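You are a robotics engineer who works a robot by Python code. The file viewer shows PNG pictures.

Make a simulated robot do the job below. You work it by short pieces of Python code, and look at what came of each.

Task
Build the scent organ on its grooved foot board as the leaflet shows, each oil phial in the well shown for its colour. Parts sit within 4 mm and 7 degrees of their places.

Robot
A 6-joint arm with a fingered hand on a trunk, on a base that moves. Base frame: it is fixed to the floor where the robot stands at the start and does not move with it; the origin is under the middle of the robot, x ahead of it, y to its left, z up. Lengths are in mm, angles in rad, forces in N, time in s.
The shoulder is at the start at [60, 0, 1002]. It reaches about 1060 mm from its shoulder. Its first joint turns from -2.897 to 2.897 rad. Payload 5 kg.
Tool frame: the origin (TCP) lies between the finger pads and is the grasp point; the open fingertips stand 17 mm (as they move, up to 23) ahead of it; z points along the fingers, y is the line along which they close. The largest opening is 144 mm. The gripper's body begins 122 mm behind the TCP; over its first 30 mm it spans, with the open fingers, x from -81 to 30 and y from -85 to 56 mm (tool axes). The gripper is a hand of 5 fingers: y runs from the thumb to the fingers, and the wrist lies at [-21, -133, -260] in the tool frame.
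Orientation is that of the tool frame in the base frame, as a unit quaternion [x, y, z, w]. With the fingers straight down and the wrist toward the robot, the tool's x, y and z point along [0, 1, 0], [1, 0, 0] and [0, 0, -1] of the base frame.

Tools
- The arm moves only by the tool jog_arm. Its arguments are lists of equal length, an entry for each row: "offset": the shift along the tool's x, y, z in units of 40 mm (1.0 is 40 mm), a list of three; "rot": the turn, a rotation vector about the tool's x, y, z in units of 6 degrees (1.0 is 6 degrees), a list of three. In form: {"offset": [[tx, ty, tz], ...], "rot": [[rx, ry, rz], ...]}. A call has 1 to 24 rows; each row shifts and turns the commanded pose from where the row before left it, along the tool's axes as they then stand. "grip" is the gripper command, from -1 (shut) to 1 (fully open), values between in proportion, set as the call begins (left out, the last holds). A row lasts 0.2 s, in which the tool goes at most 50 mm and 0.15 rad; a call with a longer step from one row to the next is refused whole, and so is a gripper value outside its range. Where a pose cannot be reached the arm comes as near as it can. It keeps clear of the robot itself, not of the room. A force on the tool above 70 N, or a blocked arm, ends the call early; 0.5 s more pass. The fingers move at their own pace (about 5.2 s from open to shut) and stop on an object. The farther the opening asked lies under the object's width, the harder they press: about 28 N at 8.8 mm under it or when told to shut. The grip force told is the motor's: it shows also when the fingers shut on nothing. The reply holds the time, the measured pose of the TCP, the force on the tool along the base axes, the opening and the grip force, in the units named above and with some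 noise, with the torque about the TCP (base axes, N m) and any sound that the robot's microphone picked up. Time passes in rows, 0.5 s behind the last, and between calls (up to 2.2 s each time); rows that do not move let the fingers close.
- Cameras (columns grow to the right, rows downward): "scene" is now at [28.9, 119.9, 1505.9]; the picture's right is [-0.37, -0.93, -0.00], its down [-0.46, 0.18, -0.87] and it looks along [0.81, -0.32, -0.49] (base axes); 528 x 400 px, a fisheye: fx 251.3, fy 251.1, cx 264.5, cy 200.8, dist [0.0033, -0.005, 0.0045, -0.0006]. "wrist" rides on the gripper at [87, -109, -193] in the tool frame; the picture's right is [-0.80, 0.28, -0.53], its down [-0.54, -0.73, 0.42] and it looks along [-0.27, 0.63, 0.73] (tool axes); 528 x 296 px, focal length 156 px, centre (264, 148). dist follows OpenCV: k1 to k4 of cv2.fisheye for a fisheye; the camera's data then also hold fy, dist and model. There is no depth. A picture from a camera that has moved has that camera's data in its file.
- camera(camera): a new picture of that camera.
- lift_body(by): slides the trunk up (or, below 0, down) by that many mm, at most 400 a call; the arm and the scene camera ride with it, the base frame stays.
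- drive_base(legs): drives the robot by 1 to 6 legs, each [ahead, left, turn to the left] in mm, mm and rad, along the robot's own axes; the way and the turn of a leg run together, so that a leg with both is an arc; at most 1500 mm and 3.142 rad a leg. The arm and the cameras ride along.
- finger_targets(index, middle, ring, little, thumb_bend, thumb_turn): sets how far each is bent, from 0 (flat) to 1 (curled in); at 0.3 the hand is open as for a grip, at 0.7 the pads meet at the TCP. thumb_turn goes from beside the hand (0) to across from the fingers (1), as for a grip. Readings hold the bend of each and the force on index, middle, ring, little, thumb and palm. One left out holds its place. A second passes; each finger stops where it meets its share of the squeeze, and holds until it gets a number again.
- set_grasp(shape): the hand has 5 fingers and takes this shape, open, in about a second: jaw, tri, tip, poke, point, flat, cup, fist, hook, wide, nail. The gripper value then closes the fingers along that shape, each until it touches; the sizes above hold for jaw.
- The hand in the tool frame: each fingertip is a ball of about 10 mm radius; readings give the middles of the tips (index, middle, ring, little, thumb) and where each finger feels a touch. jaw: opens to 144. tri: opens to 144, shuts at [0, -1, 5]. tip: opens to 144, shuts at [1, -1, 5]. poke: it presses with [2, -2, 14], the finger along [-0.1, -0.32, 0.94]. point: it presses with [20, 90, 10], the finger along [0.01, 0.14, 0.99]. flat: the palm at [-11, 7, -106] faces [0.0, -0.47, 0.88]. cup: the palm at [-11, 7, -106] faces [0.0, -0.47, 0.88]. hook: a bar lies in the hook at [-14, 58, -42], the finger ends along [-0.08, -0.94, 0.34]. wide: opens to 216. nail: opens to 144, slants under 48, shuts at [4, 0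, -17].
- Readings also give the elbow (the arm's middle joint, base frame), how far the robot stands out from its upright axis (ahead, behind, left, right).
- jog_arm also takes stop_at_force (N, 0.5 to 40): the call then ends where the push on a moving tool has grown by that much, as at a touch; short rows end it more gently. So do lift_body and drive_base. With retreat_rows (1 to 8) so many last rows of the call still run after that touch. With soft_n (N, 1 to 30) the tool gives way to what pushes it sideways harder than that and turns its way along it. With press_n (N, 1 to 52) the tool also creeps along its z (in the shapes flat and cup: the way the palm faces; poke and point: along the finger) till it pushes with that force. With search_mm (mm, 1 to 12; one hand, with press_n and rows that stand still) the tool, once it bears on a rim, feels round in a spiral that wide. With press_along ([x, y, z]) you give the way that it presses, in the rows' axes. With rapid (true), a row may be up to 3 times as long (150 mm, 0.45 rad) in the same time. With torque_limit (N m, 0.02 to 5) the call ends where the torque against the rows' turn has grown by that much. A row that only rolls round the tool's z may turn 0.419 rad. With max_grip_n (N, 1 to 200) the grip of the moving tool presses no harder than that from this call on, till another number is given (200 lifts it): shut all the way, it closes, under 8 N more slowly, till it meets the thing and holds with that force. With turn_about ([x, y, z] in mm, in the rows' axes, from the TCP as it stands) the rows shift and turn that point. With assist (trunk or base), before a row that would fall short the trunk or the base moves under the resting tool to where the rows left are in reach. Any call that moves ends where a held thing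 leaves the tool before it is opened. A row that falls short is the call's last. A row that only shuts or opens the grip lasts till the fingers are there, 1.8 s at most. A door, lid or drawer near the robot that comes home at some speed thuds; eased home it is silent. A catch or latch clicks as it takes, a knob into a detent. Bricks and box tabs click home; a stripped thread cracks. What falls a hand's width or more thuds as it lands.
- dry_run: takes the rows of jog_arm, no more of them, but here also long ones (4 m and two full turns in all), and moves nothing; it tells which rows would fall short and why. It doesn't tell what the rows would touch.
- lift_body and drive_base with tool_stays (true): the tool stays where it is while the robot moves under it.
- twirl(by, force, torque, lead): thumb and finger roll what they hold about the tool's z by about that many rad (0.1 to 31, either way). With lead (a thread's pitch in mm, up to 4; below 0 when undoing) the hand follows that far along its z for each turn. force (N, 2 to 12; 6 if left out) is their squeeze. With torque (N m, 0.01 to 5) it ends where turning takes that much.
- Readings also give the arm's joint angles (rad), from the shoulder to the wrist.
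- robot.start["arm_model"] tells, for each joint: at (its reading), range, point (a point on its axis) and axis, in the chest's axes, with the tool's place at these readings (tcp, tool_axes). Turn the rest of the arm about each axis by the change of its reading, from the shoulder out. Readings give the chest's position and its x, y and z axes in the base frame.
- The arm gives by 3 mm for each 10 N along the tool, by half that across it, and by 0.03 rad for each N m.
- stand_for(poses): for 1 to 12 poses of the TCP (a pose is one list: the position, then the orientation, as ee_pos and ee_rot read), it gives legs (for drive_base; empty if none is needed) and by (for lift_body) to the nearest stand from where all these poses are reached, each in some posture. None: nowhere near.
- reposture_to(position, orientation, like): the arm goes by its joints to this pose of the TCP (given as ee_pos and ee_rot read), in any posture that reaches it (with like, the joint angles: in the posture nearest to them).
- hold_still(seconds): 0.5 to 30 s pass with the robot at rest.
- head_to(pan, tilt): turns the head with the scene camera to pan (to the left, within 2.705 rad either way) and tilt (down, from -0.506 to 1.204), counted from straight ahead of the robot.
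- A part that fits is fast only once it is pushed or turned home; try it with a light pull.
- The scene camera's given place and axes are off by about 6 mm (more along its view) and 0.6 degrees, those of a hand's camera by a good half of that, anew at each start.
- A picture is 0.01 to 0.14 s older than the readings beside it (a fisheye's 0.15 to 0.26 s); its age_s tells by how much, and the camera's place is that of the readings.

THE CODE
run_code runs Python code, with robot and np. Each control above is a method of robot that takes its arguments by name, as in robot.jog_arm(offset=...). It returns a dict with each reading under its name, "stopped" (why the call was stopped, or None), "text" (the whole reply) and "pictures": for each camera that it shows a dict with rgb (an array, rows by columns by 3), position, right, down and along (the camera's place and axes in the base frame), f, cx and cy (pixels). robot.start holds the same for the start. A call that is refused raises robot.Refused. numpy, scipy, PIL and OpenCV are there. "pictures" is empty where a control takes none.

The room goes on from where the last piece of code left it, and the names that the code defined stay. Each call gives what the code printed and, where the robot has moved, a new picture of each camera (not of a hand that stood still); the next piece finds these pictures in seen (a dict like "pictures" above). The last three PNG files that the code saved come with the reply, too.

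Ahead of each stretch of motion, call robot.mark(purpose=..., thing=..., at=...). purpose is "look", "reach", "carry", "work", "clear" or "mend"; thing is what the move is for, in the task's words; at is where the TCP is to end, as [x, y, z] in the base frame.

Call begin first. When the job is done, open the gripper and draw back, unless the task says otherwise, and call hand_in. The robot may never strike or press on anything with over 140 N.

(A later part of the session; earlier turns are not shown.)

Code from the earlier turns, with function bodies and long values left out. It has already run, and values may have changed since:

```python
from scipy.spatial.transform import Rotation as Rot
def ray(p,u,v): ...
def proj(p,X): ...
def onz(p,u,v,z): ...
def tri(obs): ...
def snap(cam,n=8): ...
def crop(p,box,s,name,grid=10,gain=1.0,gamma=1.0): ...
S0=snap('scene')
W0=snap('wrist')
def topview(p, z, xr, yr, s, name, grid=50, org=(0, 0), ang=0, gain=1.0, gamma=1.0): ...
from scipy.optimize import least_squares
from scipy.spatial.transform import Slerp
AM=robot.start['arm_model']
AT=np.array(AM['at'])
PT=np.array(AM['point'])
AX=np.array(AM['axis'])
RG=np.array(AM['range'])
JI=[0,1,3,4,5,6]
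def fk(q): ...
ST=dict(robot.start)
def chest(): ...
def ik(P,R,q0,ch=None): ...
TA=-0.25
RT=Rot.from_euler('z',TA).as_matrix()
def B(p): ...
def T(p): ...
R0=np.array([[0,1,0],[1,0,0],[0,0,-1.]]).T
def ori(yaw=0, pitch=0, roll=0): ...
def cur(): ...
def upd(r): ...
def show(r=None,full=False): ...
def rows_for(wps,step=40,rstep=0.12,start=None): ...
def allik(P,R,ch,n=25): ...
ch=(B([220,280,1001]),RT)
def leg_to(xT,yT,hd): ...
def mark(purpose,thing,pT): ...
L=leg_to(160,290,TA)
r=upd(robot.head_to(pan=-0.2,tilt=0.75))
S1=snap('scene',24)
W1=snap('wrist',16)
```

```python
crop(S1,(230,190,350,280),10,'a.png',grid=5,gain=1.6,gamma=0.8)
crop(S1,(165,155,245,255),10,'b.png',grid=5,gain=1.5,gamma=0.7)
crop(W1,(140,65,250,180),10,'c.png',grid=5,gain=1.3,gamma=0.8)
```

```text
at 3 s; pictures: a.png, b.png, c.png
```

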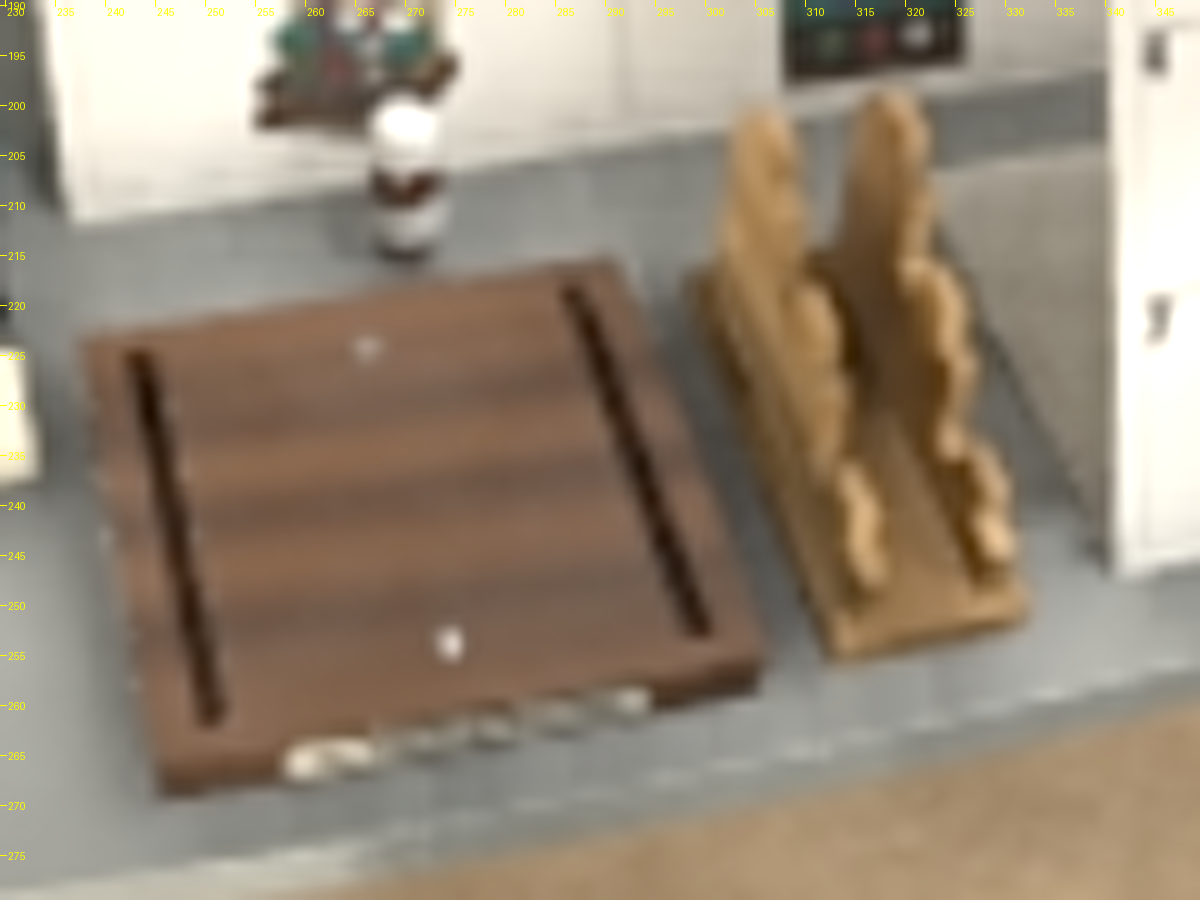

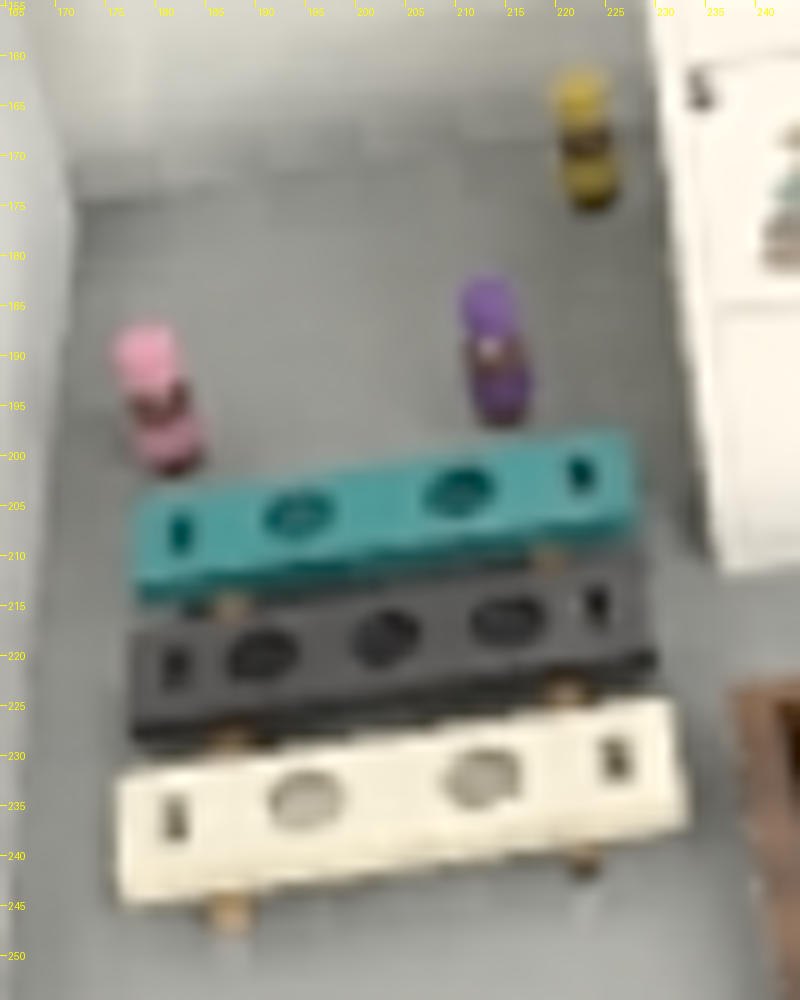

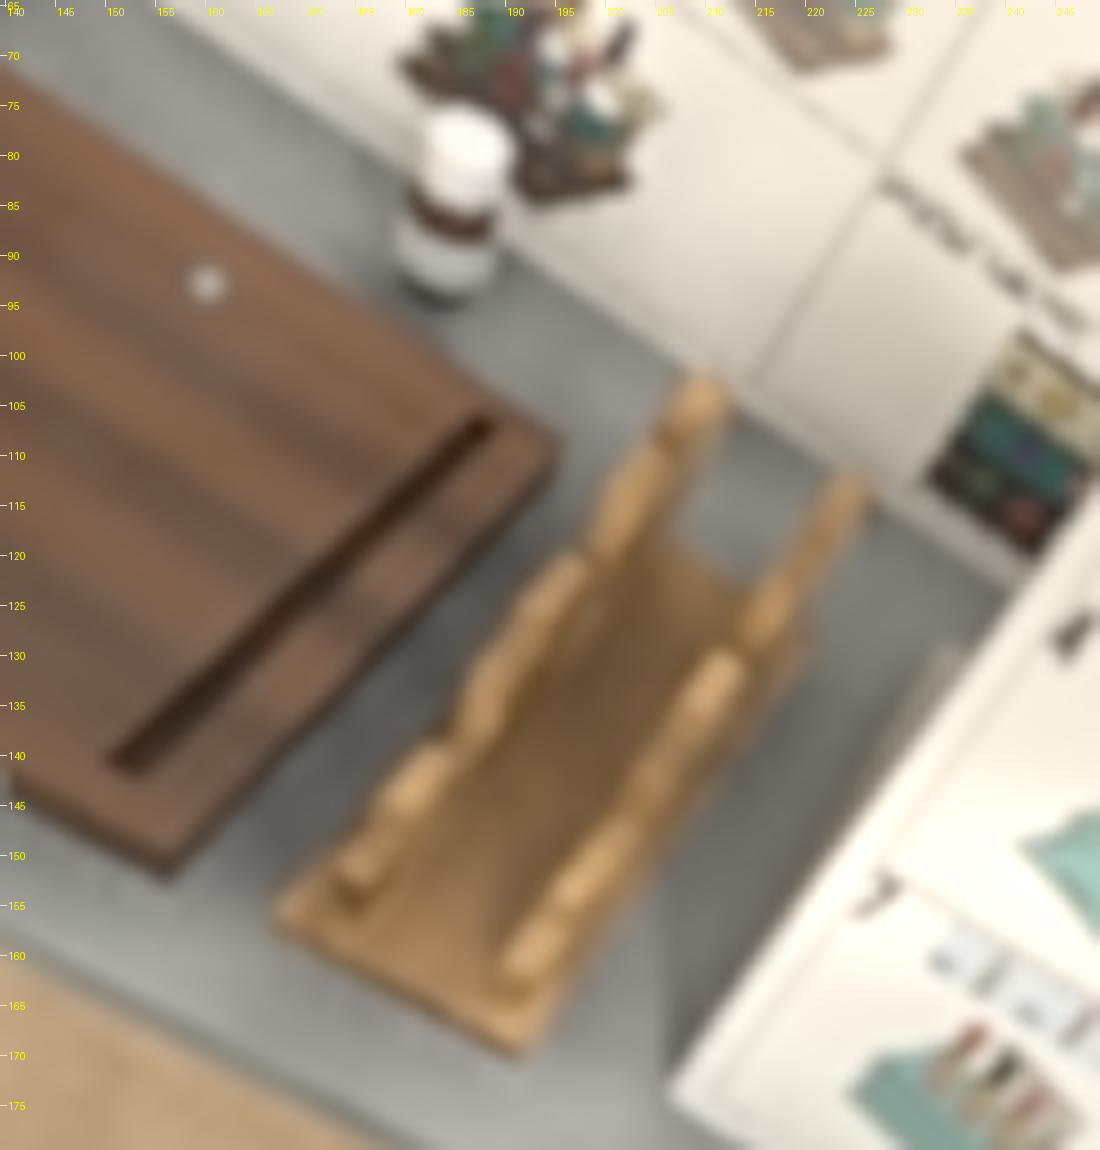

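```python
crop(W1,(10,0,170,125),8,'a.png',grid=5,gain=1.3,gamma=0.8)
crop(W0,(100,0,230,115),9,'b.png',grid=5,gain=1.3,gamma=0.8)
crop(S0,(115,215,255,295),9,'c.png',grid=5,gain=1.5,gamma=0.8)
```

```text
at 3 s; pictures: a.png, b.png, c.png
```

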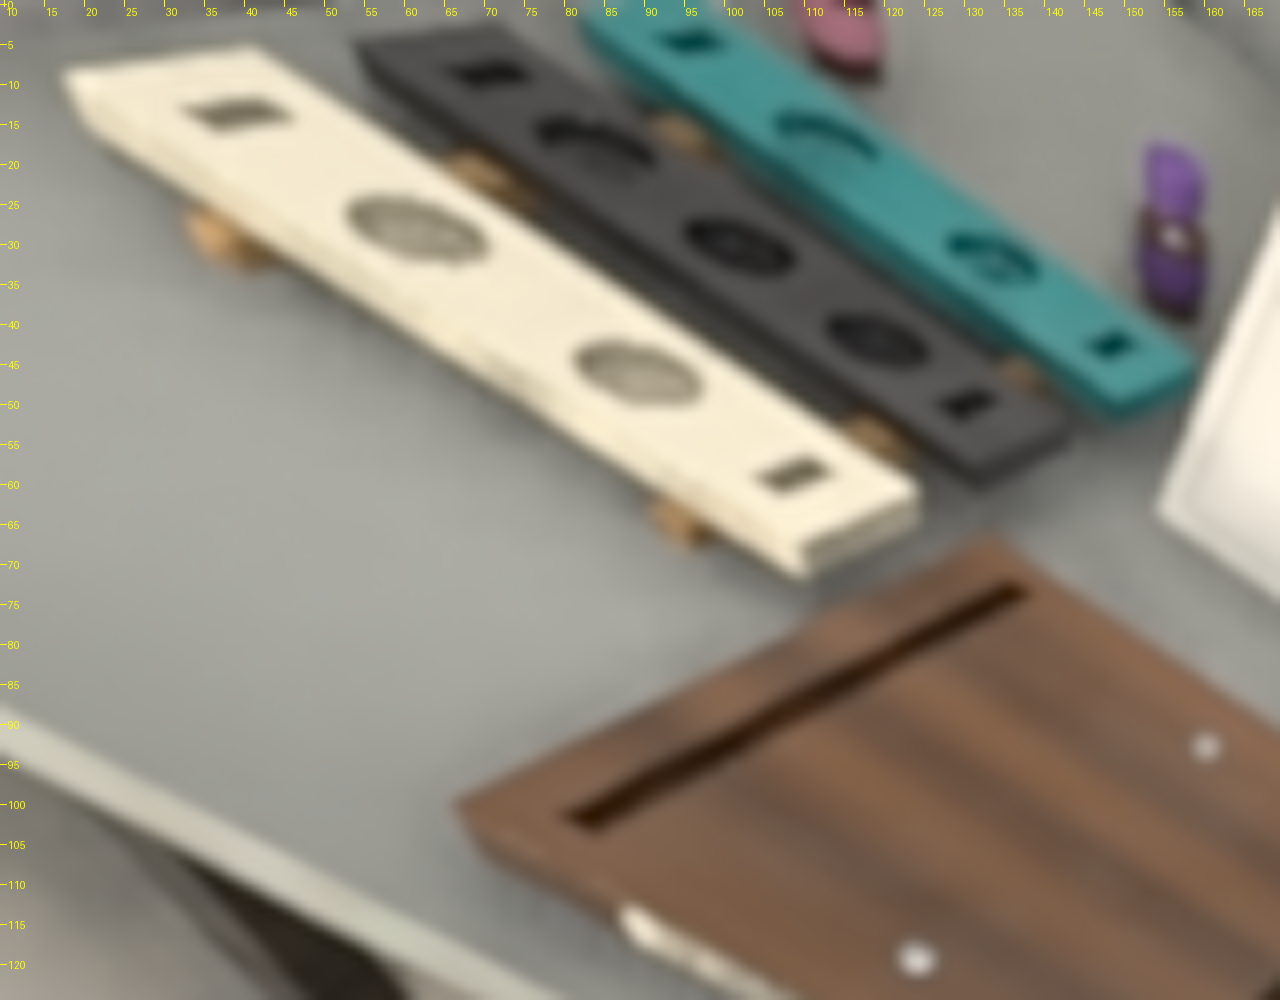

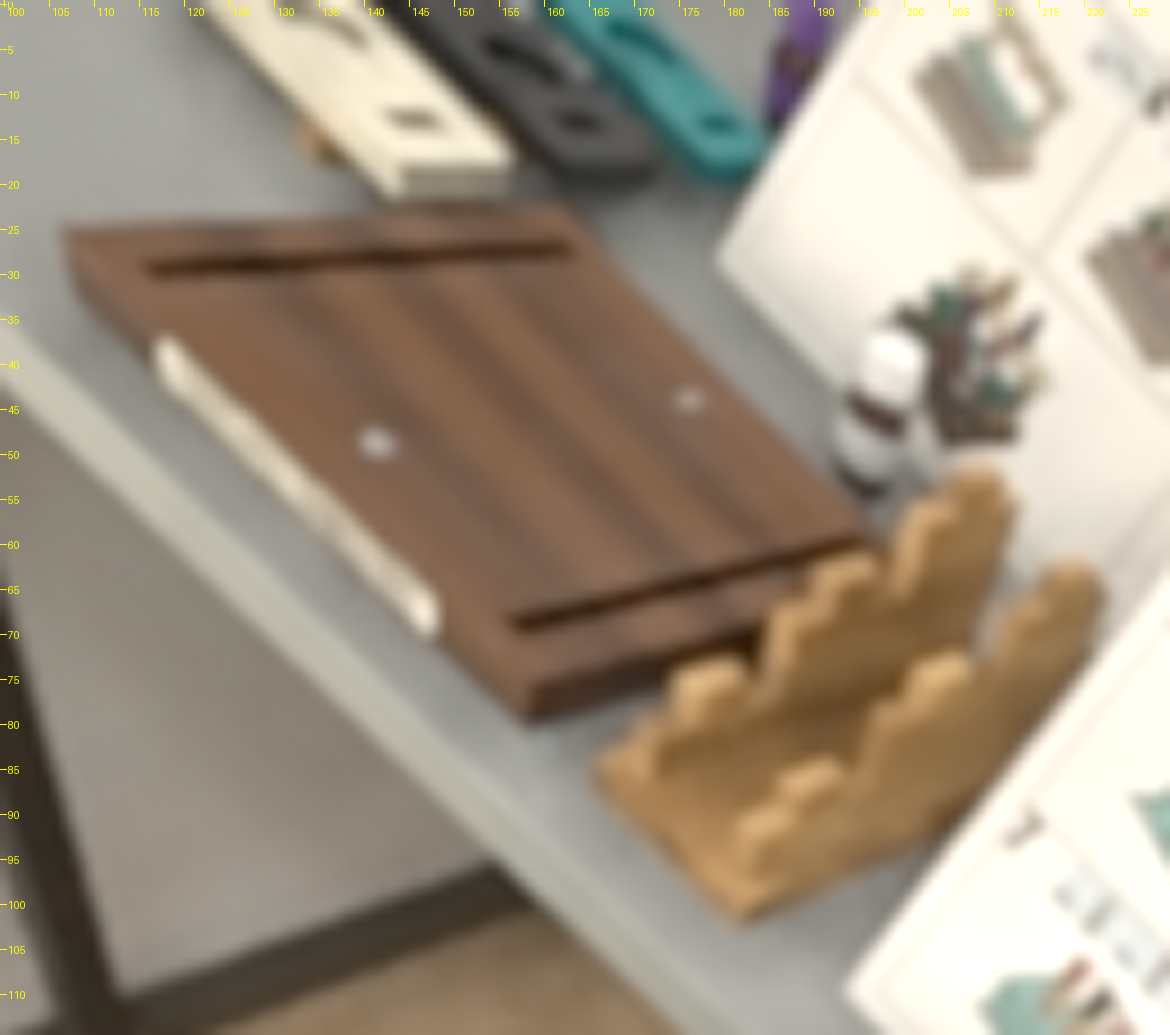

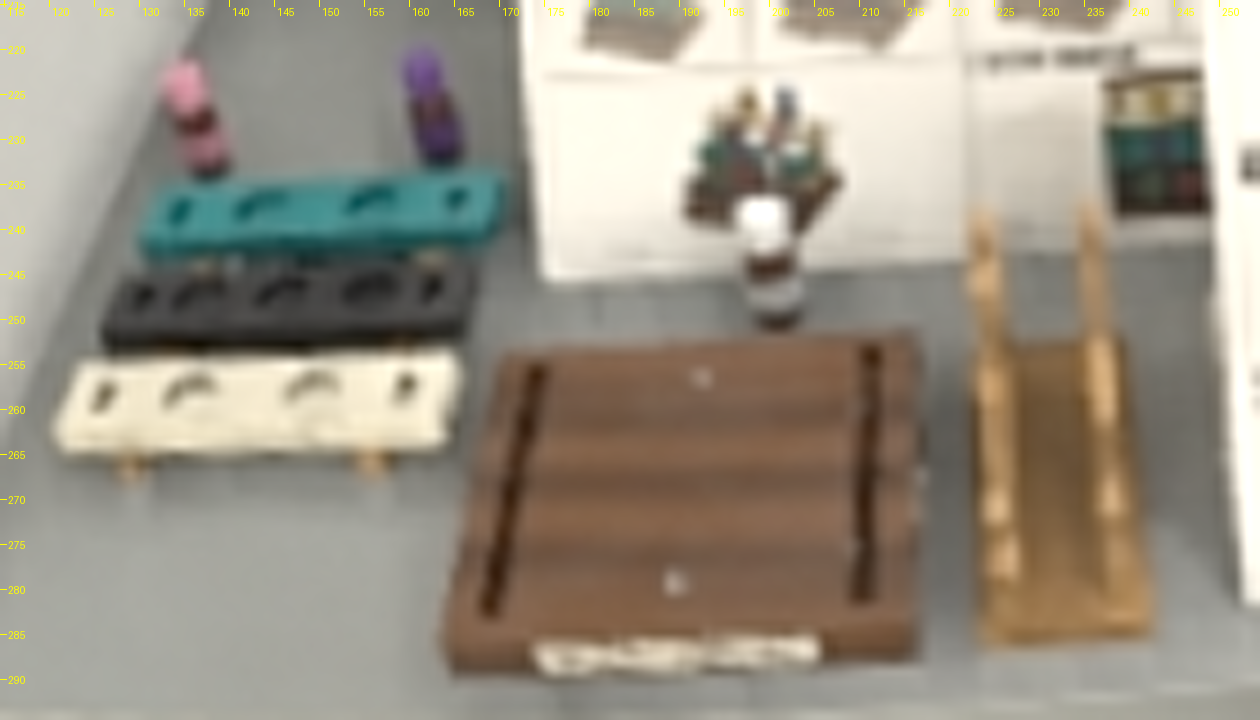

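```python
IM={'S0':S0,'W0':W0,'S1':S1,'W1':W1}
OBS={}
def add(im,box,s,d,sig=0.3):
    for n,xy in d.items():
        OBS[(im,n)]=(box[0]+xy[0]/s-.5,box[1]+xy[1]/s-.5,xy[2] if len(xy)>2 else sig)
add('W1',(10,0),8,dict(sF=(917,959),sB=(1206,746),gLF=(578,823),gLB=(1020,587),cSL=(238,114),cSR=(793,474),kSL=(489,74),kSR=(967,404),tSL=(690,42),tSR=(1111,346),cW1=(416,230),cW2=(638,374),kW2=(740,246),kW3=(878,342),bFL=(452,803,.6),bBL=(995,531,.6),lBL=(1156,513,.6),purple=(1172,160,.7)))
add('W1',(140,65),10,dict(gRF=(120,768),gRB=(486,421),cardBL=(668,1097,.6),white=(470,145,.7),rFL=(272,912,.7),rFR=(522,1050,.7),A3=(703,397,.7),A2=(548,590,.7),A1=(412,780,.7),B3=(850,497,.7),B2=(712,682,.7),B1=(592,868,.7)))
add('W0',(100,0),9,dict(sF=(377,443),sB=(688,400),gLF=(146,269),gLB=(574,249),gRF=(511,625),cSR=(415,118),kSR=(578,121),tSR=(718,123),bFL=(60,227,.6),bBL=(566,207,.6),lBL=(716,262,.6),cardBL=(843,990,.6),white=(893,350,.7),rFL=(592,762,.7),rFR=(742,908,.7),A3=(975,470,.7),A2=(843,569,.7),A1=(708,672,.7),B3=(1073,568,.7),B2=(942,667,.7),B1=(812,776,.7)))
add('S0',(115,215),9,dict(sF=(676,582),sB=(701,377),gLF=(488,618),gLB=(538,364),gRF=(862,604),gRB=(871,344),cSL=(105,396),cSR=(406,386),kSL=(144,296),kSR=(431,287),tSL=(180,211),tSR=(456,199),lBL=(543,282,.6),white=(762,210,.7),purple=(421,58,.7),pink=(183,70,.7),rFL=(980,636,.7),rFR=(1155,624,.7)))
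add('S1',(230,190),10,dict(sF=(450,644),sB=(367,347),gLF=(211,726),gLB=(138,351),gRF=(701,637),gRB=(571,286),bBL=(79,335,.6),bFL=(155,775,.7),lBL=(72,225,.6),cardBL=(1117,578,.6),white=(408,120,.7),rFL=(833,647,.7),rFR=(1030,608,.7),A3=(764,122,.7),B3=(895,106,.7),A2=(815,302,.8),B2=(940,285,.8),A1=(855,487,.8),B1=(985,470,.8)))
add('S1',(165,155),10,dict(cSL=(175,819),cSR=(616,759),kSL=(176,667),kSR=(597,606),tSL=(181,534),tSR=(581,474),cW1=(306,800),cW2=(483,778),kW2=(386,638),kW3=(508,622),purple=(488,295,.7),pink=(146,345,.7)))
add('S1',(225,115),10,dict(lTR=(1138,52,.6),lTL=(24,132,.6)))
add('S0',(100,160),6,dict(lTR=(1012,51,.6),lTL=(422,92,.6),cardTL=(887,213,.7)))
add('W0',(60,0),4,dict(lTR=(1008,183,.6),cardTL=(790,108,1)))
add('W1',(0,0),4,dict(lTR=(1276,273,.6),cardTL=(1100,312,1.5)))
add('S1',(150,110),5,dict(cardTL=(952,224,.8)))
CAL={'S':np.zeros(6),'W':np.zeros(6)}; PERT={}
def corr(p,c,e=None):
    q=dict(p); M=np.stack([p['right'],p['down'],p['along']],1); U,_,Vt=np.linalg.svd(M); M=U@Vt
    if e is not None: c=c+e
    q['position']=p['position']+M@c[:3]; M=M@Rot.from_rotvec(c[3:]).as_matrix()
    q['right'],q['down'],q['along']=M.T
    return q
PRI={}   # name -> (T xyz, sigma xyz)
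def cam(n): return corr(IM[n],CAL[n[0]],PERT.get(n))
def C(p): return corr(p,CAL['S' if p.get('model')=='fisheye' else 'W'])
def ba(verbose=True,extra=None):
    global PTS
    names=sorted({n for _,n in OBS}); names=[n for n in names if sum(1 for k in OBS if k[1]==n)>=2 or n in PRI]
    ims=sorted({i for i,n in OBS if n in names})
    X0=[B(PRI[n][0]) if n in PRI else tri([(cam(i),*OBS[(i,m)][:2]) for i,m in OBS if m==n])[0] for n in names]
    x0=np.r_[CAL['S'],CAL['W'],np.zeros(6*len(ims)),np.ravel(X0)]
    idx={i:([names.index(n) for j,n in OBS if j==i and n in names],np.array([OBS[(j,n)] for j,n in OBS if j==i and n in names])) for i in ims}
    sS=np.array([3,3,5,.008,.008,.008]); sW=sS*.6; sE=np.array([.5,.5,.5,.001,.001,.001])
    def f(x):
        cs={'S':x[:6],'W':x[6:12]}; E=x[12:12+6*len(ims)].reshape(-1,6); X=x[12+6*len(ims):].reshape(-1,3)
        r=[x[:6]/sS,x[6:12]/sW,(E/sE).ravel()]
        for k,i in enumerate(ims):
            ii,o=idx[i]; r.append(((proj(corr(IM[i],cs[i[0]],E[k]),X[ii])-o[:,:2])/o[:,2:]).ravel())
        D=dict(zip(names,T(X)))
        for n in PRI: r.append((D[n]-PRI[n][0])/PRI[n][1])
        for grp in (['gLF','gLB','gRF','gRB','bFL','bBL','bFR','bBR'],['cSL','cSR','kSL','kSR','tSL','tSR','cW1','cW2','kW1','kW2','kW3','tW1','tW2']):
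            z=np.array([D[n][2] for n in grp if n in D]); r.append((z-z.mean())/.3)
        if extra: r.append(extra(D))
        return np.concatenate(r)
    s=least_squares(f,x0,loss='soft_l1',f_scale=2,x_scale='jac'); x=s.x
    CAL['S']=x[:6];CAL['W']=x[6:12]
    for k,i in enumerate(ims): PERT[i]=x[12+6*k:18+6*k]
    X=x[12+6*len(ims):].reshape(-1,3); PTS=dict(zip(names,T(X)))
    sd=np.sqrt(np.diag(np.linalg.inv(s.jac.T@s.jac)))
    print('cost',s.cost,'n',len(s.fun)-len(x));print(CAL,sd[:12])
    if verbose:
        for k,n in enumerate(names):
            print(n,PTS[n].round(1),sd[12+6*len(ims)+3*k:][:3].round(1),' '.join('%s:%.1f'%(i,np.linalg.norm(proj(cam(i),X[k])[0]-OBS[(i,m)][:2])) for i,m in OBS if m==n))
ba()
```

```text
cost 27.67928636369193 n 134
{'S': array([ 0.647,  0.718,  0.315, -0.013,  0.003,  0.001]), 'W': array([ 0.128,  0.551, -3.819,  0.002,  0.001,  0.003])} [2.304 2.562 3.229 0.004 0.003 0.003 1.646 1.625 2.94  0.003 0.003 0.003]
A1 [611.7 176.  873.8] [3.1 2.5 4.2] W1:0.2 W0:0.2 S1:0.6
A2 [661.6 176.3 902.5] [3.4 2.5 4.2] W1:0.5 W0:0.1 S1:1.2
A3 [718.7 176.5 929.8] [3.9 2.6 4.1] W1:1.0 W0:1.1 S1:0.8
B1 [614.7 131.  871.2] [3.2 2.5 4.3] W1:0.8 W0:0.6 S1:0.5
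B2 [664.2 132.4 901.3] [3.4 2.5 4.2] W1:0.2 W0:0.3 S1:0.4
B3 [718.9 131.7 929.5] [3.7 2.6 4.1] W1:0.7 W0:0.6 S1:0.4
bBL [751.9 401.1 845.6] [3.1 2.7 3.5] W1:0.3 W0:0.2 S1:0.4
bFL [577.8 400.3 845.5] [2.6 2.7 3.5] W1:0.2 W0:0.3 S1:1.0
cSL [722.7 590.7 849.1] [3.1 3.  3.9] W1:0.1 S0:0.1 S1:0.1
cSR [723.2 441.2 849. ] [2.9 2.6 3.8] W1:0.1 W0:0.1 S0:0.2 S1:0.2
cW1 [722.9 546.  849.1] [3.  2.9 3.9] W1:0.1 S1:0.2
cW2 [722.7 486.  849.1] [2.9 2.7 3.9] W1:0.1 S1:0.1
cardBL [591.2  82.1 826.5] [2.8 2.5 4.2] W1:0.4 W0:0.3 S1:0.2
cardTL [ 741.2   81.  1087.5] [4.4 2.9 3.6] S0:1.2 W0:2.5 W1:1.0 S1:0.3
gLB [738.9 381.9 845.6] [2.8 2.5 3.5] W1:0.2 W0:0.2 S0:0.1 S1:0.1
gLF [589.5 382.1 845.5] [2.4 2.5 3.5] W1:0.2 W0:0.1 S0:0.1 S1:0.3
gRB [738.8 231.7 845.6] [2.7 2.4 3.5] W1:0.2 S0:0.3 S1:0.1
gRF [589.2 231.5 845.6] [2.3 2.3 3.5] W1:0.2 W0:0.3 S0:0.1 S1:0.4
kSL [791.4 591.3 849.1] [3.3 3.  3.9] W1:0.1 S0:0.2 S1:0.1
kSR [791.5 441.4 849.1] [3.1 2.6 3.9] W1:0.2 W0:0.1 S0:0.1 S1:0.2
kW2 [791.3 516.2 849.1] [3.2 2.8 3.9] W1:0.1 S1:0.1
kW3 [791.3 471.9 849. ] [3.2 2.7 3.9] W1:0.1 S1:0.2
lBL [821.6 395.9 825.1] [4.3 2.9 4.7] W1:0.1 W0:0.1 S0:0.3 S1:0.2
lTL [ 966.6  393.6 1090.6] [10.8  3.6  6.3] S1:0.1 S0:0.1
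lTR [ 970.5  -25.5 1090.1] [5.3 3.3 3.7] S1:0.6 S0:0.2 W0:0.4 W1:0.2
pink [924.5 598.8 887.2] [15.4  3.9 11.6] S0:0.4 S1:0.3
purple [925.2 466.6 886.7] [6.4 3.2 5.4] W1:0.1 S0:0.3 S1:0.2
rFL [581.9 187.3 832.7] [2.9 2.5 4.2] W1:0.1 W0:0.1 S0:0.5 S1:0.5
rFR [580.9 119.7 833.6] [2.9 2.5 4.3] W1:0.1 W0:0.2 S0:0.6 S1:0.3
sB [724.2 306.4 846.8] [2.8 2.4 3.7] W1:0.1 W0:0.1 S0:0.1 S1:0.1
sF [603.3 306.  846.6] [2.4 2.4 3.4] W1:0.2 W0:0.1 S0:0.2 S1:0.3
tSL [858.4 591.3 849.1] [3.6 3.  3.9] W1:0.1 S0:0.0 S1:0.1
tSR [859.2 441.3 849. ] [3.4 2.7 3.9] W1:0.1 W0:0.2 S0:0.3 S1:0.1
white [791.  277.8 884. ] [4.2 2.6 4.4] W1:0.2 W0:0.2 S0:0.1 S1:0.1
at 3 s; pictures: none, as the robot has not moved
```

```python
print('prop',T(onz(cam('S1'),323,207,827)),T(onz(cam('S1'),331,227,827)),T(onz(cam('S1'),340,204,827)))
print('yellow',T(onz(cam('S1'),222.5,163,885)),'blue',T(onz(cam('S1'),343,150.5,885)),'back',T(onz(cam('S1'),172,175,825)))
def path_rows(wps,step=42,rstep=0.13,blend=40,ease=True,start=None):
    # wps: list of (T position, R); corners are rounded by 'blend' mm
    P0,R0_=start or cur(); Ps=[P0]+[B(w[0]) for w in wps]; Rs=[R0_]
    for w in wps: Rs.append(Rs[-1] if w[1] is None else w[1])
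    L=[max(np.linalg.norm(Ps[i+1]-Ps[i])/step,Rot.from_matrix(Rs[i].T@Rs[i+1]).magnitude()/rstep,1e-3) for i in range(len(wps))]
    S=np.r_[0,np.cumsum(L)]; sl=Slerp(S,Rot.from_matrix(Rs)); Ps=np.array(Ps)
    lin=lambda s:np.array([np.interp(s,S,Ps[:,k]) for k in range(3)])
    def pos(s):
        for i in range(1,len(S)-1):
            b=min(blend/step,L[i-1]/2,L[i]/2)
            if b>0 and abs(s-S[i])<b:
                t=(s-S[i]+b)/(2*b); return (1-t)**2*lin(S[i]-b)+2*t*(1-t)*Ps[i]+t*t*lin(S[i]+b)
        return lin(s)
    if ease and S[-1]>1.5:
        n=int(np.ceil(S[-1]+1)); w=np.ones(n); w[0]=w[-1]=.5
    else: n=max(1,int(np.ceil(S[-1]-1e-6))); w=np.ones(n)
    ss=np.minimum(np.cumsum(w)/w.sum()*S[-1],S[-1])
    poses=[(pos(s),sl(s).as_matrix()) for s in ss]
    off=[];rot=[];P,R=P0,R0_
    for P1,R1 in poses:
        off.append((R.T@(P1-P)/40).tolist()); rot.append((Rot.from_matrix(R.T@R1).as_rotvec()/np.radians(6)).tolist()); P,R=P1,R1
    return off,rot,poses
def G(w): return float(np.clip(w/72-1,-1,1))
def check(wps,**k):
    off,rot,poses=path_rows(wps,**k); q=np.array(ST['joint angles'])
    for P,R in poses:
        q,e,pts=ik(P,R,q); print(T(P).round(),q.round(2),round(e,1),'elb',T(pts[3]).round(),'wr',T(pts[5]).round(),'cam',T(P+R@[87,-109,-193]).round())
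    print(robot.dry_run(offset=off[:24],rot=rot[:24])['text'])
LOG=[]
def go(wps,step=42,rstep=0.13,blend=40,ease=True,hold=0,**kw):
    off,rot,poses=path_rows(wps,step,rstep,blend,ease)
    off+= [[0,0,0]]*hold; rot+=[[0,0,0]]*hold
    r=upd(robot.jog_arm(offset=off,rot=rot,**kw)); show(r); LOG.append({k:v for k,v in r.items() if k!='pictures'})
    extra=[k for k in r if k not in robot.start]
    for k in extra: print('  ',k,r[k])
    return r
def look(n,k=8,which='SW'):
    if 'S' in which: IM['S%s'%n]=snap('scene',k); IM['S%s'%n]['st']=dict(ST)
    if 'W' in which: IM['W%s'%n]=snap('wrist',k); IM['W%s'%n]['st']=dict(ST)
wp=[((590,200,1060),ori(-45)),((712,185,985),ori(-90,4))]
check(wp)
```

```text
prop [779.95   76.837 827.   ] [680.783  84.219 827.   ] [781.199   4.314 827.   ]
yellow [1055.787  422.296  885.   ] blue [1053.86  -126.343  885.   ] back [1106.187  656.569  825.   ]
[ 536.   36. 1059.] [ 0.97 -0.37  0.    2.1   0.24  1.24 -1.45] 0.0 elb [ 170.  362. 1347.] wr [ 402.   23. 1319.] cam [ 433.  129. 1252.]
[ 545.   63. 1059.] [ 0.86 -0.46  0.    2.17  0.18  1.12 -1.17] 0.0 elb [ 142.  379. 1337.] wr [ 410.   66. 1319.] cam [ 454.  169. 1252.]
[ 554.   91. 1059.] [ 0.72 -0.53  0.    2.22  0.05  1.03 -0.83] 0.0 elb [ 112.  383. 1328.] wr [ 421.  110. 1319.] cam [ 476.  206. 1252.]
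[ 563.  118. 1059.] [ 0.56 -0.58  0.    2.25 -0.15  0.98 -0.44] 0.0 elb [  84.  373. 1320.] wr [ 433.  154. 1320.] cam [ 500.  242. 1252.]
[ 572.  146. 1060.] [ 0.38 -0.6   0.    2.26 -0.4   0.99 -0.04] 0.0 elb [  64.  349. 1316.] wr [ 447.  196. 1320.] cam [ 524.  276. 1253.]
[ 581.  173. 1060.] [ 0.2  -0.59  0.    2.25 -0.64  1.08  0.31] 0.0 elb [  59.  319. 1318.] wr [ 463.  239. 1320.] cam [ 549.  309. 1253.]
[ 593.  193. 1057.] [ 0.06 -0.54  0.    2.23 -0.82  1.18  0.58] 0.0 elb [  72.  295. 1326.] wr [ 484.  272. 1317.] cam [ 577.  331. 1250.]
[ 609.  198. 1048.] [-0.02 -0.46  0.    2.2  -0.94  1.24  0.79] 0.0 elb [  98.  284. 1337.] wr [ 509.  292. 1307.] cam [ 610.  339. 1240.]
[ 628.  195. 1037.] [-0.06 -0.37  0.    2.16 -1.03  1.3   0.95] 0.0 elb [ 131.  282. 1347.] wr [ 539.  304. 1294.] cam [ 645.  338. 1227.]
[ 646.  193. 1025.] [-0.08 -0.27  0.    2.11 -1.09  1.36  1.09] 0.0 elb [ 166.  282. 1355.] wr [ 571.  314. 1281.] cam [ 680.  334. 1214.]
[ 665.  191. 1014.] [-0.1  -0.16  0.    2.05 -1.14  1.42  1.21] 0.0 elb [ 203.  285. 1358.] wr [ 604.  323. 1268.] cam [ 715.  329. 1201.]
[ 684.  188. 1002.] [-0.1  -0.05  0.    1.97 -1.18  1.5   1.31] 0.0 elb [ 241.  289. 1358.] wr [ 638.  330. 1255.] cam [ 749.  322. 1189.]
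[703. 186. 991.] [-0.11  0.05  0.    1.89 -1.2   1.58  1.38] 0.0 elb [ 278.  293. 1354.] wr [ 673.  334. 1242.] cam [ 783.  312. 1176.]
[712. 185. 985.] [-0.11  0.11  0.    1.84 -1.21  1.62  1.42] 0.0 elb [ 297.  295. 1350.] wr [ 691.  336. 1235.] cam [ 799.  307. 1170.]
would fall short: row 2, 3, 4, 5, 6, 7, 8, 9, 10, 11, 12, 13, 14 (row 2: the arm would meet the robot's body; short by 7.0 mm and 0.035 rad; another posture of the arm reaches the last pose; with assist the robot looks for a place from which the rows are in reach)
fingertips at the last pose, as now bent (base frame): [[723.0, -79.0, 986.0], [699.0, -74.0, 985.0], [676.0, -69.0, 991.0], [656.0, -59.0, 1016.0], [755.0, 82.0, 976.0]]
at 3 s; pictures: scene, wrist
```

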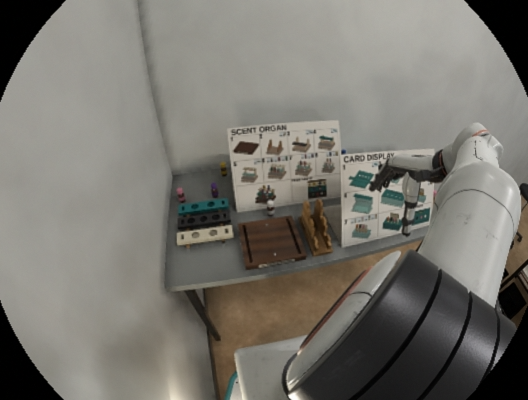

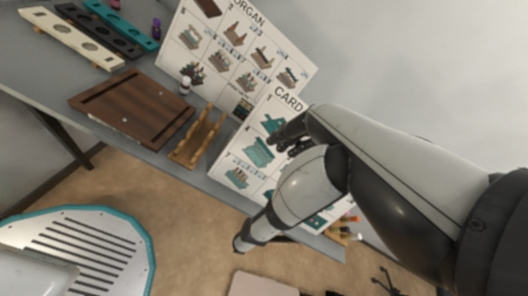

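```python
wp=[((600,100,1075),ori(-20)),((675,200,1045),ori(-60)),((712,185,985),ori(-90,4))]
check(wp)
for p,y in [((612,307,880),0),((612,307,930),0),((791,516,840),0),((925,599,880),40),((1056,422,880),0),((1054,-126,880),-30)]:
    print(p,robot.stand_for(poses=[list(B(p))+list(Rot.from_matrix(ori(y)).as_quat())])['text'])
```

```text
[ 543.   36. 1061.] [ 0.95 -0.36  0.    2.09  0.23  1.23 -1.43] 0.0 elb [ 171.  358. 1348.] wr [ 409.   22. 1322.] cam [ 440.  129. 1254.]
[ 567.   63. 1067.] [ 0.81 -0.41  0.    2.12  0.15  1.1  -1.1 ] 0.0 elb [ 148.  364. 1343.] wr [ 432.   66. 1327.] cam [ 476.  168. 1260.]
[ 590.   89. 1072.] [ 0.65 -0.44  0.    2.13  0.    1.   -0.73] 0.0 elb [ 128.  357. 1339.] wr [ 456.  108. 1332.] cam [ 512.  204. 1265.]
[ 608.  110. 1071.] [ 0.5  -0.45  0.    2.13 -0.19  0.95 -0.36] 0.0 elb [ 116.  344. 1338.] wr [ 477.  146. 1331.] cam [ 544.  235. 1264.]
[ 621.  128. 1067.] [ 0.37 -0.44  0.    2.14 -0.39  0.95 -0.01] 0.0 elb [ 112.  329. 1339.] wr [ 496.  179. 1327.] cam [ 573.  259. 1260.]
[ 634.  146. 1061.] [ 0.25 -0.42  0.    2.13 -0.59  0.99  0.3 ] 0.0 elb [ 117.  313. 1342.] wr [ 516.  211. 1321.] cam [ 602.  281. 1254.]
[ 647.  163. 1056.] [ 0.14 -0.37  0.    2.11 -0.77  1.07  0.56] 0.0 elb [ 131.  299. 1347.] wr [ 538.  242. 1316.] cam [ 632.  302. 1249.]
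[ 660.  180. 1051.] [ 0.04 -0.31  0.    2.07 -0.9   1.18  0.77] 0.0 elb [ 152.  290. 1352.] wr [ 561.  272. 1311.] cam [ 662.  320. 1244.]
[ 672.  194. 1044.] [-0.03 -0.24  0.    2.03 -0.99  1.28  0.93] 0.0 elb [ 177.  286. 1356.] wr [ 585.  297. 1304.] cam [ 691.  332. 1237.]
[ 682.  197. 1033.] [-0.07 -0.16  0.    1.99 -1.07  1.37  1.07] 0.0 elb [ 202.  285. 1358.] wr [ 608.  313. 1291.] cam [ 717.  335. 1224.]
[ 691.  194. 1019.] [-0.09 -0.09  0.    1.96 -1.12  1.43  1.18] 0.0 elb [ 228.  287. 1359.] wr [ 630.  322. 1276.] cam [ 741.  329. 1209.]
[ 699.  190. 1006.] [-0.1  -0.01  0.    1.92 -1.17  1.51  1.29] 0.0 elb [ 255.  290. 1357.] wr [ 653.  329. 1259.] cam [ 765.  322. 1193.]
[708. 187. 992.] [-0.1   0.07  0.    1.87 -1.2   1.58  1.38] 0.0 elb [ 283.  293. 1353.] wr [ 678.  334. 1243.] cam [ 788.  312. 1178.]
[712. 185. 985.] [-0.11  0.11  0.    1.84 -1.21  1.62  1.42] 0.0 elb [ 297.  295. 1350.] wr [ 691.  336. 1235.] cam [ 799.  307. 1170.]
would fall short: row 3, 4, 5, 6, 7, 8, 9, 10, 11, 12, 13, 14 (row 3: the arm would meet the robot's body; short by 21.0 mm and 0.07 rad; another posture of the arm reaches the last pose; with assist the robot looks for a place from which the rows are in reach)
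fingertips at the last pose, as now bent (base frame): [[723.0, -79.0, 986.0], [699.0, -74.0, 985.0], [676.0, -69.0, 991.0], [656.0, -59.0, 1017.0], [755.0, 82.0, 976.0]]
(612, 307, 880) legs: [[0.0, -75.0, 0.0]]
by: 0.0
(612, 307, 930) legs: []
by: 0.0
(791, 516, 840) legs: []
by: 0.0
(925, 599, 880) legs: [[75.0, 0.0, 0.0]]
by: 0.0
(1056, 422, 880) legs: [[150.0, 0.0, 0.0]]
by: 0.0
(1054, -126, 880) legs: [[150.0, -150.0, 0.0]]
by: 0.0
at 3 s; pictures: scene, wrist
```

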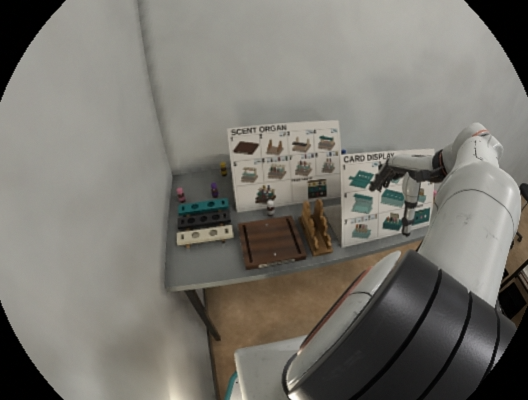

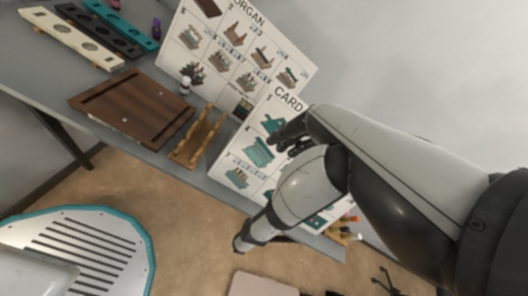

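```python
def hand_pts(w=144):
    h=w/2+10; pts=[]
    for x,dz in((9,0),(-16,0),(-39,-6),(-65,-25)):
        for t in np.linspace(0,1,5): pts.append((x+(3 if x>0 else -3)*(1-t),48+(h-48)*t,-95+(101+dz)*t,13))
    for t in np.linspace(0,1,5): pts.append((5*(1-t),-50+(-h+50)*t,-115+119*t,25-13*t))
    for x in(-58,-25,8):
        for y,z in((25,-112),(-10,-130),(-50,-160)): pts.append((x,y,z,25))
    pts+=[(-21,-85,-195,48),(-21,-133,-260,52),(87,-109,-193,28)]
    return np.array(pts,float)
def d_leaf(X,x0,y0,y1):
    o=np.array([x0,0,826.]); u=np.array([.49,0,.872]); s=np.clip((X-o)@u,0,304)
    Q=o+s[:,None]*u; Q[:,1]=np.clip(X[:,1],y0,y1); return np.linalg.norm(X-Q,axis=1)-2
def clear(PTc,R,w=144):
    H=hand_pts(w); X=np.array(PTc)+T(H[:,:3]@R.T)
    return dict(card=(d_leaf(X,593,-338,82)-H[:,3]).min().round(),scent=(d_leaf(X,824,-25,396)-H[:,3]).min().round(),wall=(665-X[:,1]-H[:,3]).min().round(),back=(1140-X[:,0]-H[:,3]).min().round())
def check(wps,w=144,dry=True,**k):
    off,rot,poses=path_rows(wps,**k); q=np.array(ST['joint angles'])
    for P,R in poses:
        q,e,pts=ik(P,R,q); print(T(P).round(),q.round(2),round(e,1),'elb',T(pts[3]).round(),'wr',T(pts[5]).round(),*['%s %d'%kv for kv in clear(T(P),R,w).items()])
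    if dry: print(robot.dry_run(offset=off[:24],rot=rot[:24])['text'].split('\n')[0])
wp=[((595,45,1060),ori(-40)),((645,195,1045),ori(-75)),((712,185,985),ori(-90,4))]
check(wp)
```

```text
[ 537.   24. 1059.] [ 0.99 -0.34  0.    2.08  0.24  1.24 -1.47] 0.0 elb [ 177.  354. 1349.] wr [ 403.   11. 1319.] card 73 scent 274 wall 519 back 507
[ 548.   28. 1059.] [ 0.92 -0.37  0.    2.1   0.21  1.13 -1.25] 0.0 elb [ 166.  360. 1347.] wr [ 413.   31. 1319.] card 63 scent 265 wall 503 back 496
[ 559.   32. 1059.] [ 0.85 -0.39  0.    2.12  0.14  1.04 -1.  ] 0.0 elb [ 155.  362. 1344.] wr [ 426.   52. 1319.] card 55 scent 256 wall 489 back 487
[ 570.   36. 1059.] [ 0.77 -0.41  0.    2.13  0.03  0.96 -0.73] 0.0 elb [ 146.  360. 1343.] wr [ 440.   72. 1320.] card 48 scent 249 wall 476 back 478
[ 582.   40. 1060.] [ 0.69 -0.41  0.    2.13 -0.12  0.91 -0.44] 0.0 elb [ 140.  354. 1343.] wr [ 457.   92. 1320.] card 41 scent 243 wall 466 back 471
[ 593.   48. 1059.] [ 0.59 -0.41  0.    2.13 -0.3   0.9  -0.13] 0.0 elb [ 134.  346. 1343.] wr [ 475.  115. 1320.] card 36 scent 237 wall 453 back 465
[ 603.   69. 1058.] [ 0.46 -0.41  0.    2.14 -0.52  0.95  0.2 ] 0.0 elb [ 127.  334. 1343.] wr [ 494.  149. 1318.] card 31 scent 233 wall 429 back 460
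[ 613.   99. 1055.] [ 0.31 -0.4   0.    2.14 -0.73  1.05  0.51] 0.0 elb [ 124.  318. 1344.] wr [ 515.  192. 1315.] card 27 scent 228 wall 399 back 457
[ 623.  129. 1052.] [ 0.17 -0.37  0.    2.12 -0.9   1.2   0.76] 0.0 elb [ 132.  302. 1347.] wr [ 537.  233. 1312.] card 24 scent 225 wall 370 back 455
[ 633.  159. 1049.] [ 0.04 -0.31  0.    2.08 -1.02  1.35  0.94] 0.0 elb [ 151.  290. 1352.] wr [ 560.  273. 1309.] card 21 scent 222 wall 341 back 443
[ 646.  183. 1042.] [-0.05 -0.23  0.    2.02 -1.09  1.48  1.09] 0.0 elb [ 180.  285. 1356.] wr [ 588.  305. 1302.] card 23 scent 215 wall 308 back 413
[ 668.  191. 1024.] [-0.1  -0.11  0.    1.97 -1.15  1.55  1.24] 0.0 elb [ 221.  287. 1359.] wr [ 624.  325. 1281.] card 16 scent 196 wall 288 back 377
[697. 187. 998.] [-0.1   0.03  0.    1.89 -1.2   1.59  1.36] 0.0 elb [ 272.  292. 1355.] wr [ 668.  333. 1251.] card 7 scent 167 wall 280 back 334
[712. 185. 985.] [-0.11  0.11  0.    1.84 -1.21  1.62  1.42] 0.0 elb [ 297.  295. 1350.] wr [ 691.  336. 1235.] card 9 scent 153 wall 277 back 313
every row is in reach
at 3 s; pictures: scene, wrist
```

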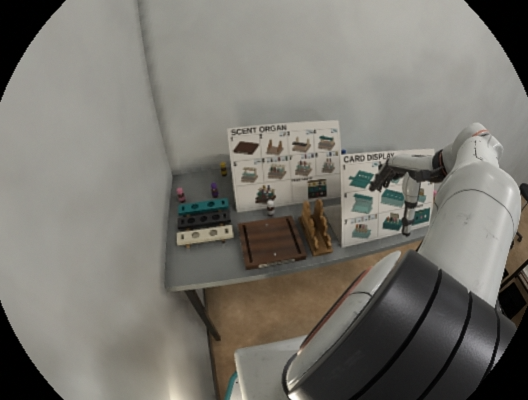

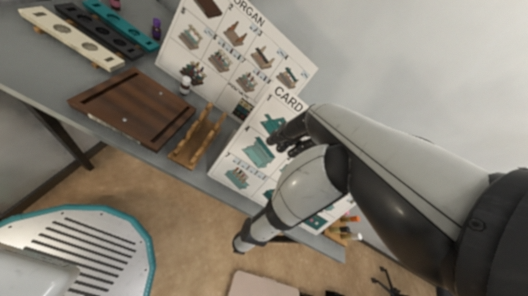

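```python
mark('reach','first stepped side of the scent organ',[712,176,908])
r=upd(robot.set_grasp(shape='tri'));print(r['fingertips'],r['bend'])
wp=[((595,45,1060),ori(-40)),((645,200,1045),ori(-75)),((706,190,990),ori(-90,3))]
r=go(wp,grip=G(22),hold=4);print(r['fingertips'],r['bend'],r['stands out'])
look(2)
crop(IM['S2'],(230,110,390,280),6,'a.png',gain=1.4,gamma=0.8)
crop(IM['W2'],(0,0,400,296),3,'b.png',grid=20)
```

```text
[[11.6, 80.9, 4.9], [-12.9, 82.3, 5.1], [-36.2, -9.4, -72.8], [-51.7, -12.6, -80.2], [0.1, -82.4, 2.5]] [0.31, 0.3, 0.93, 0.93, 0.31, 0.97]
t 8.7 stop None T [706.5 188.7 988.3] ypr [-89.9   3.2   0.2] F [0.5 0.6 0.5] tq [ 0.03 -0.04 -0.01] w 21.6 g 0.0 ff [0.0, 0.0, 0.1, 0.1, 0.0, 0.0]
   mean force [0.02, 0.12, -0.06]
   joints allow a turn about the tool's z of [2.443, -1.222]
[[13.2, 20.8, 6.6], [-12.2, 20.7, 5.8], [-36.1, -9.7, -79.2], [-51.0, -11.7, -88.3], [0.3, -21.9, 4.5]] [0.63, 0.64, 0.95, 0.96, 0.64, 1.0] [650.0, 319.0, 319.0, 319.0]
at 9 s; pictures: scene, wrist, a.png, b.png
```

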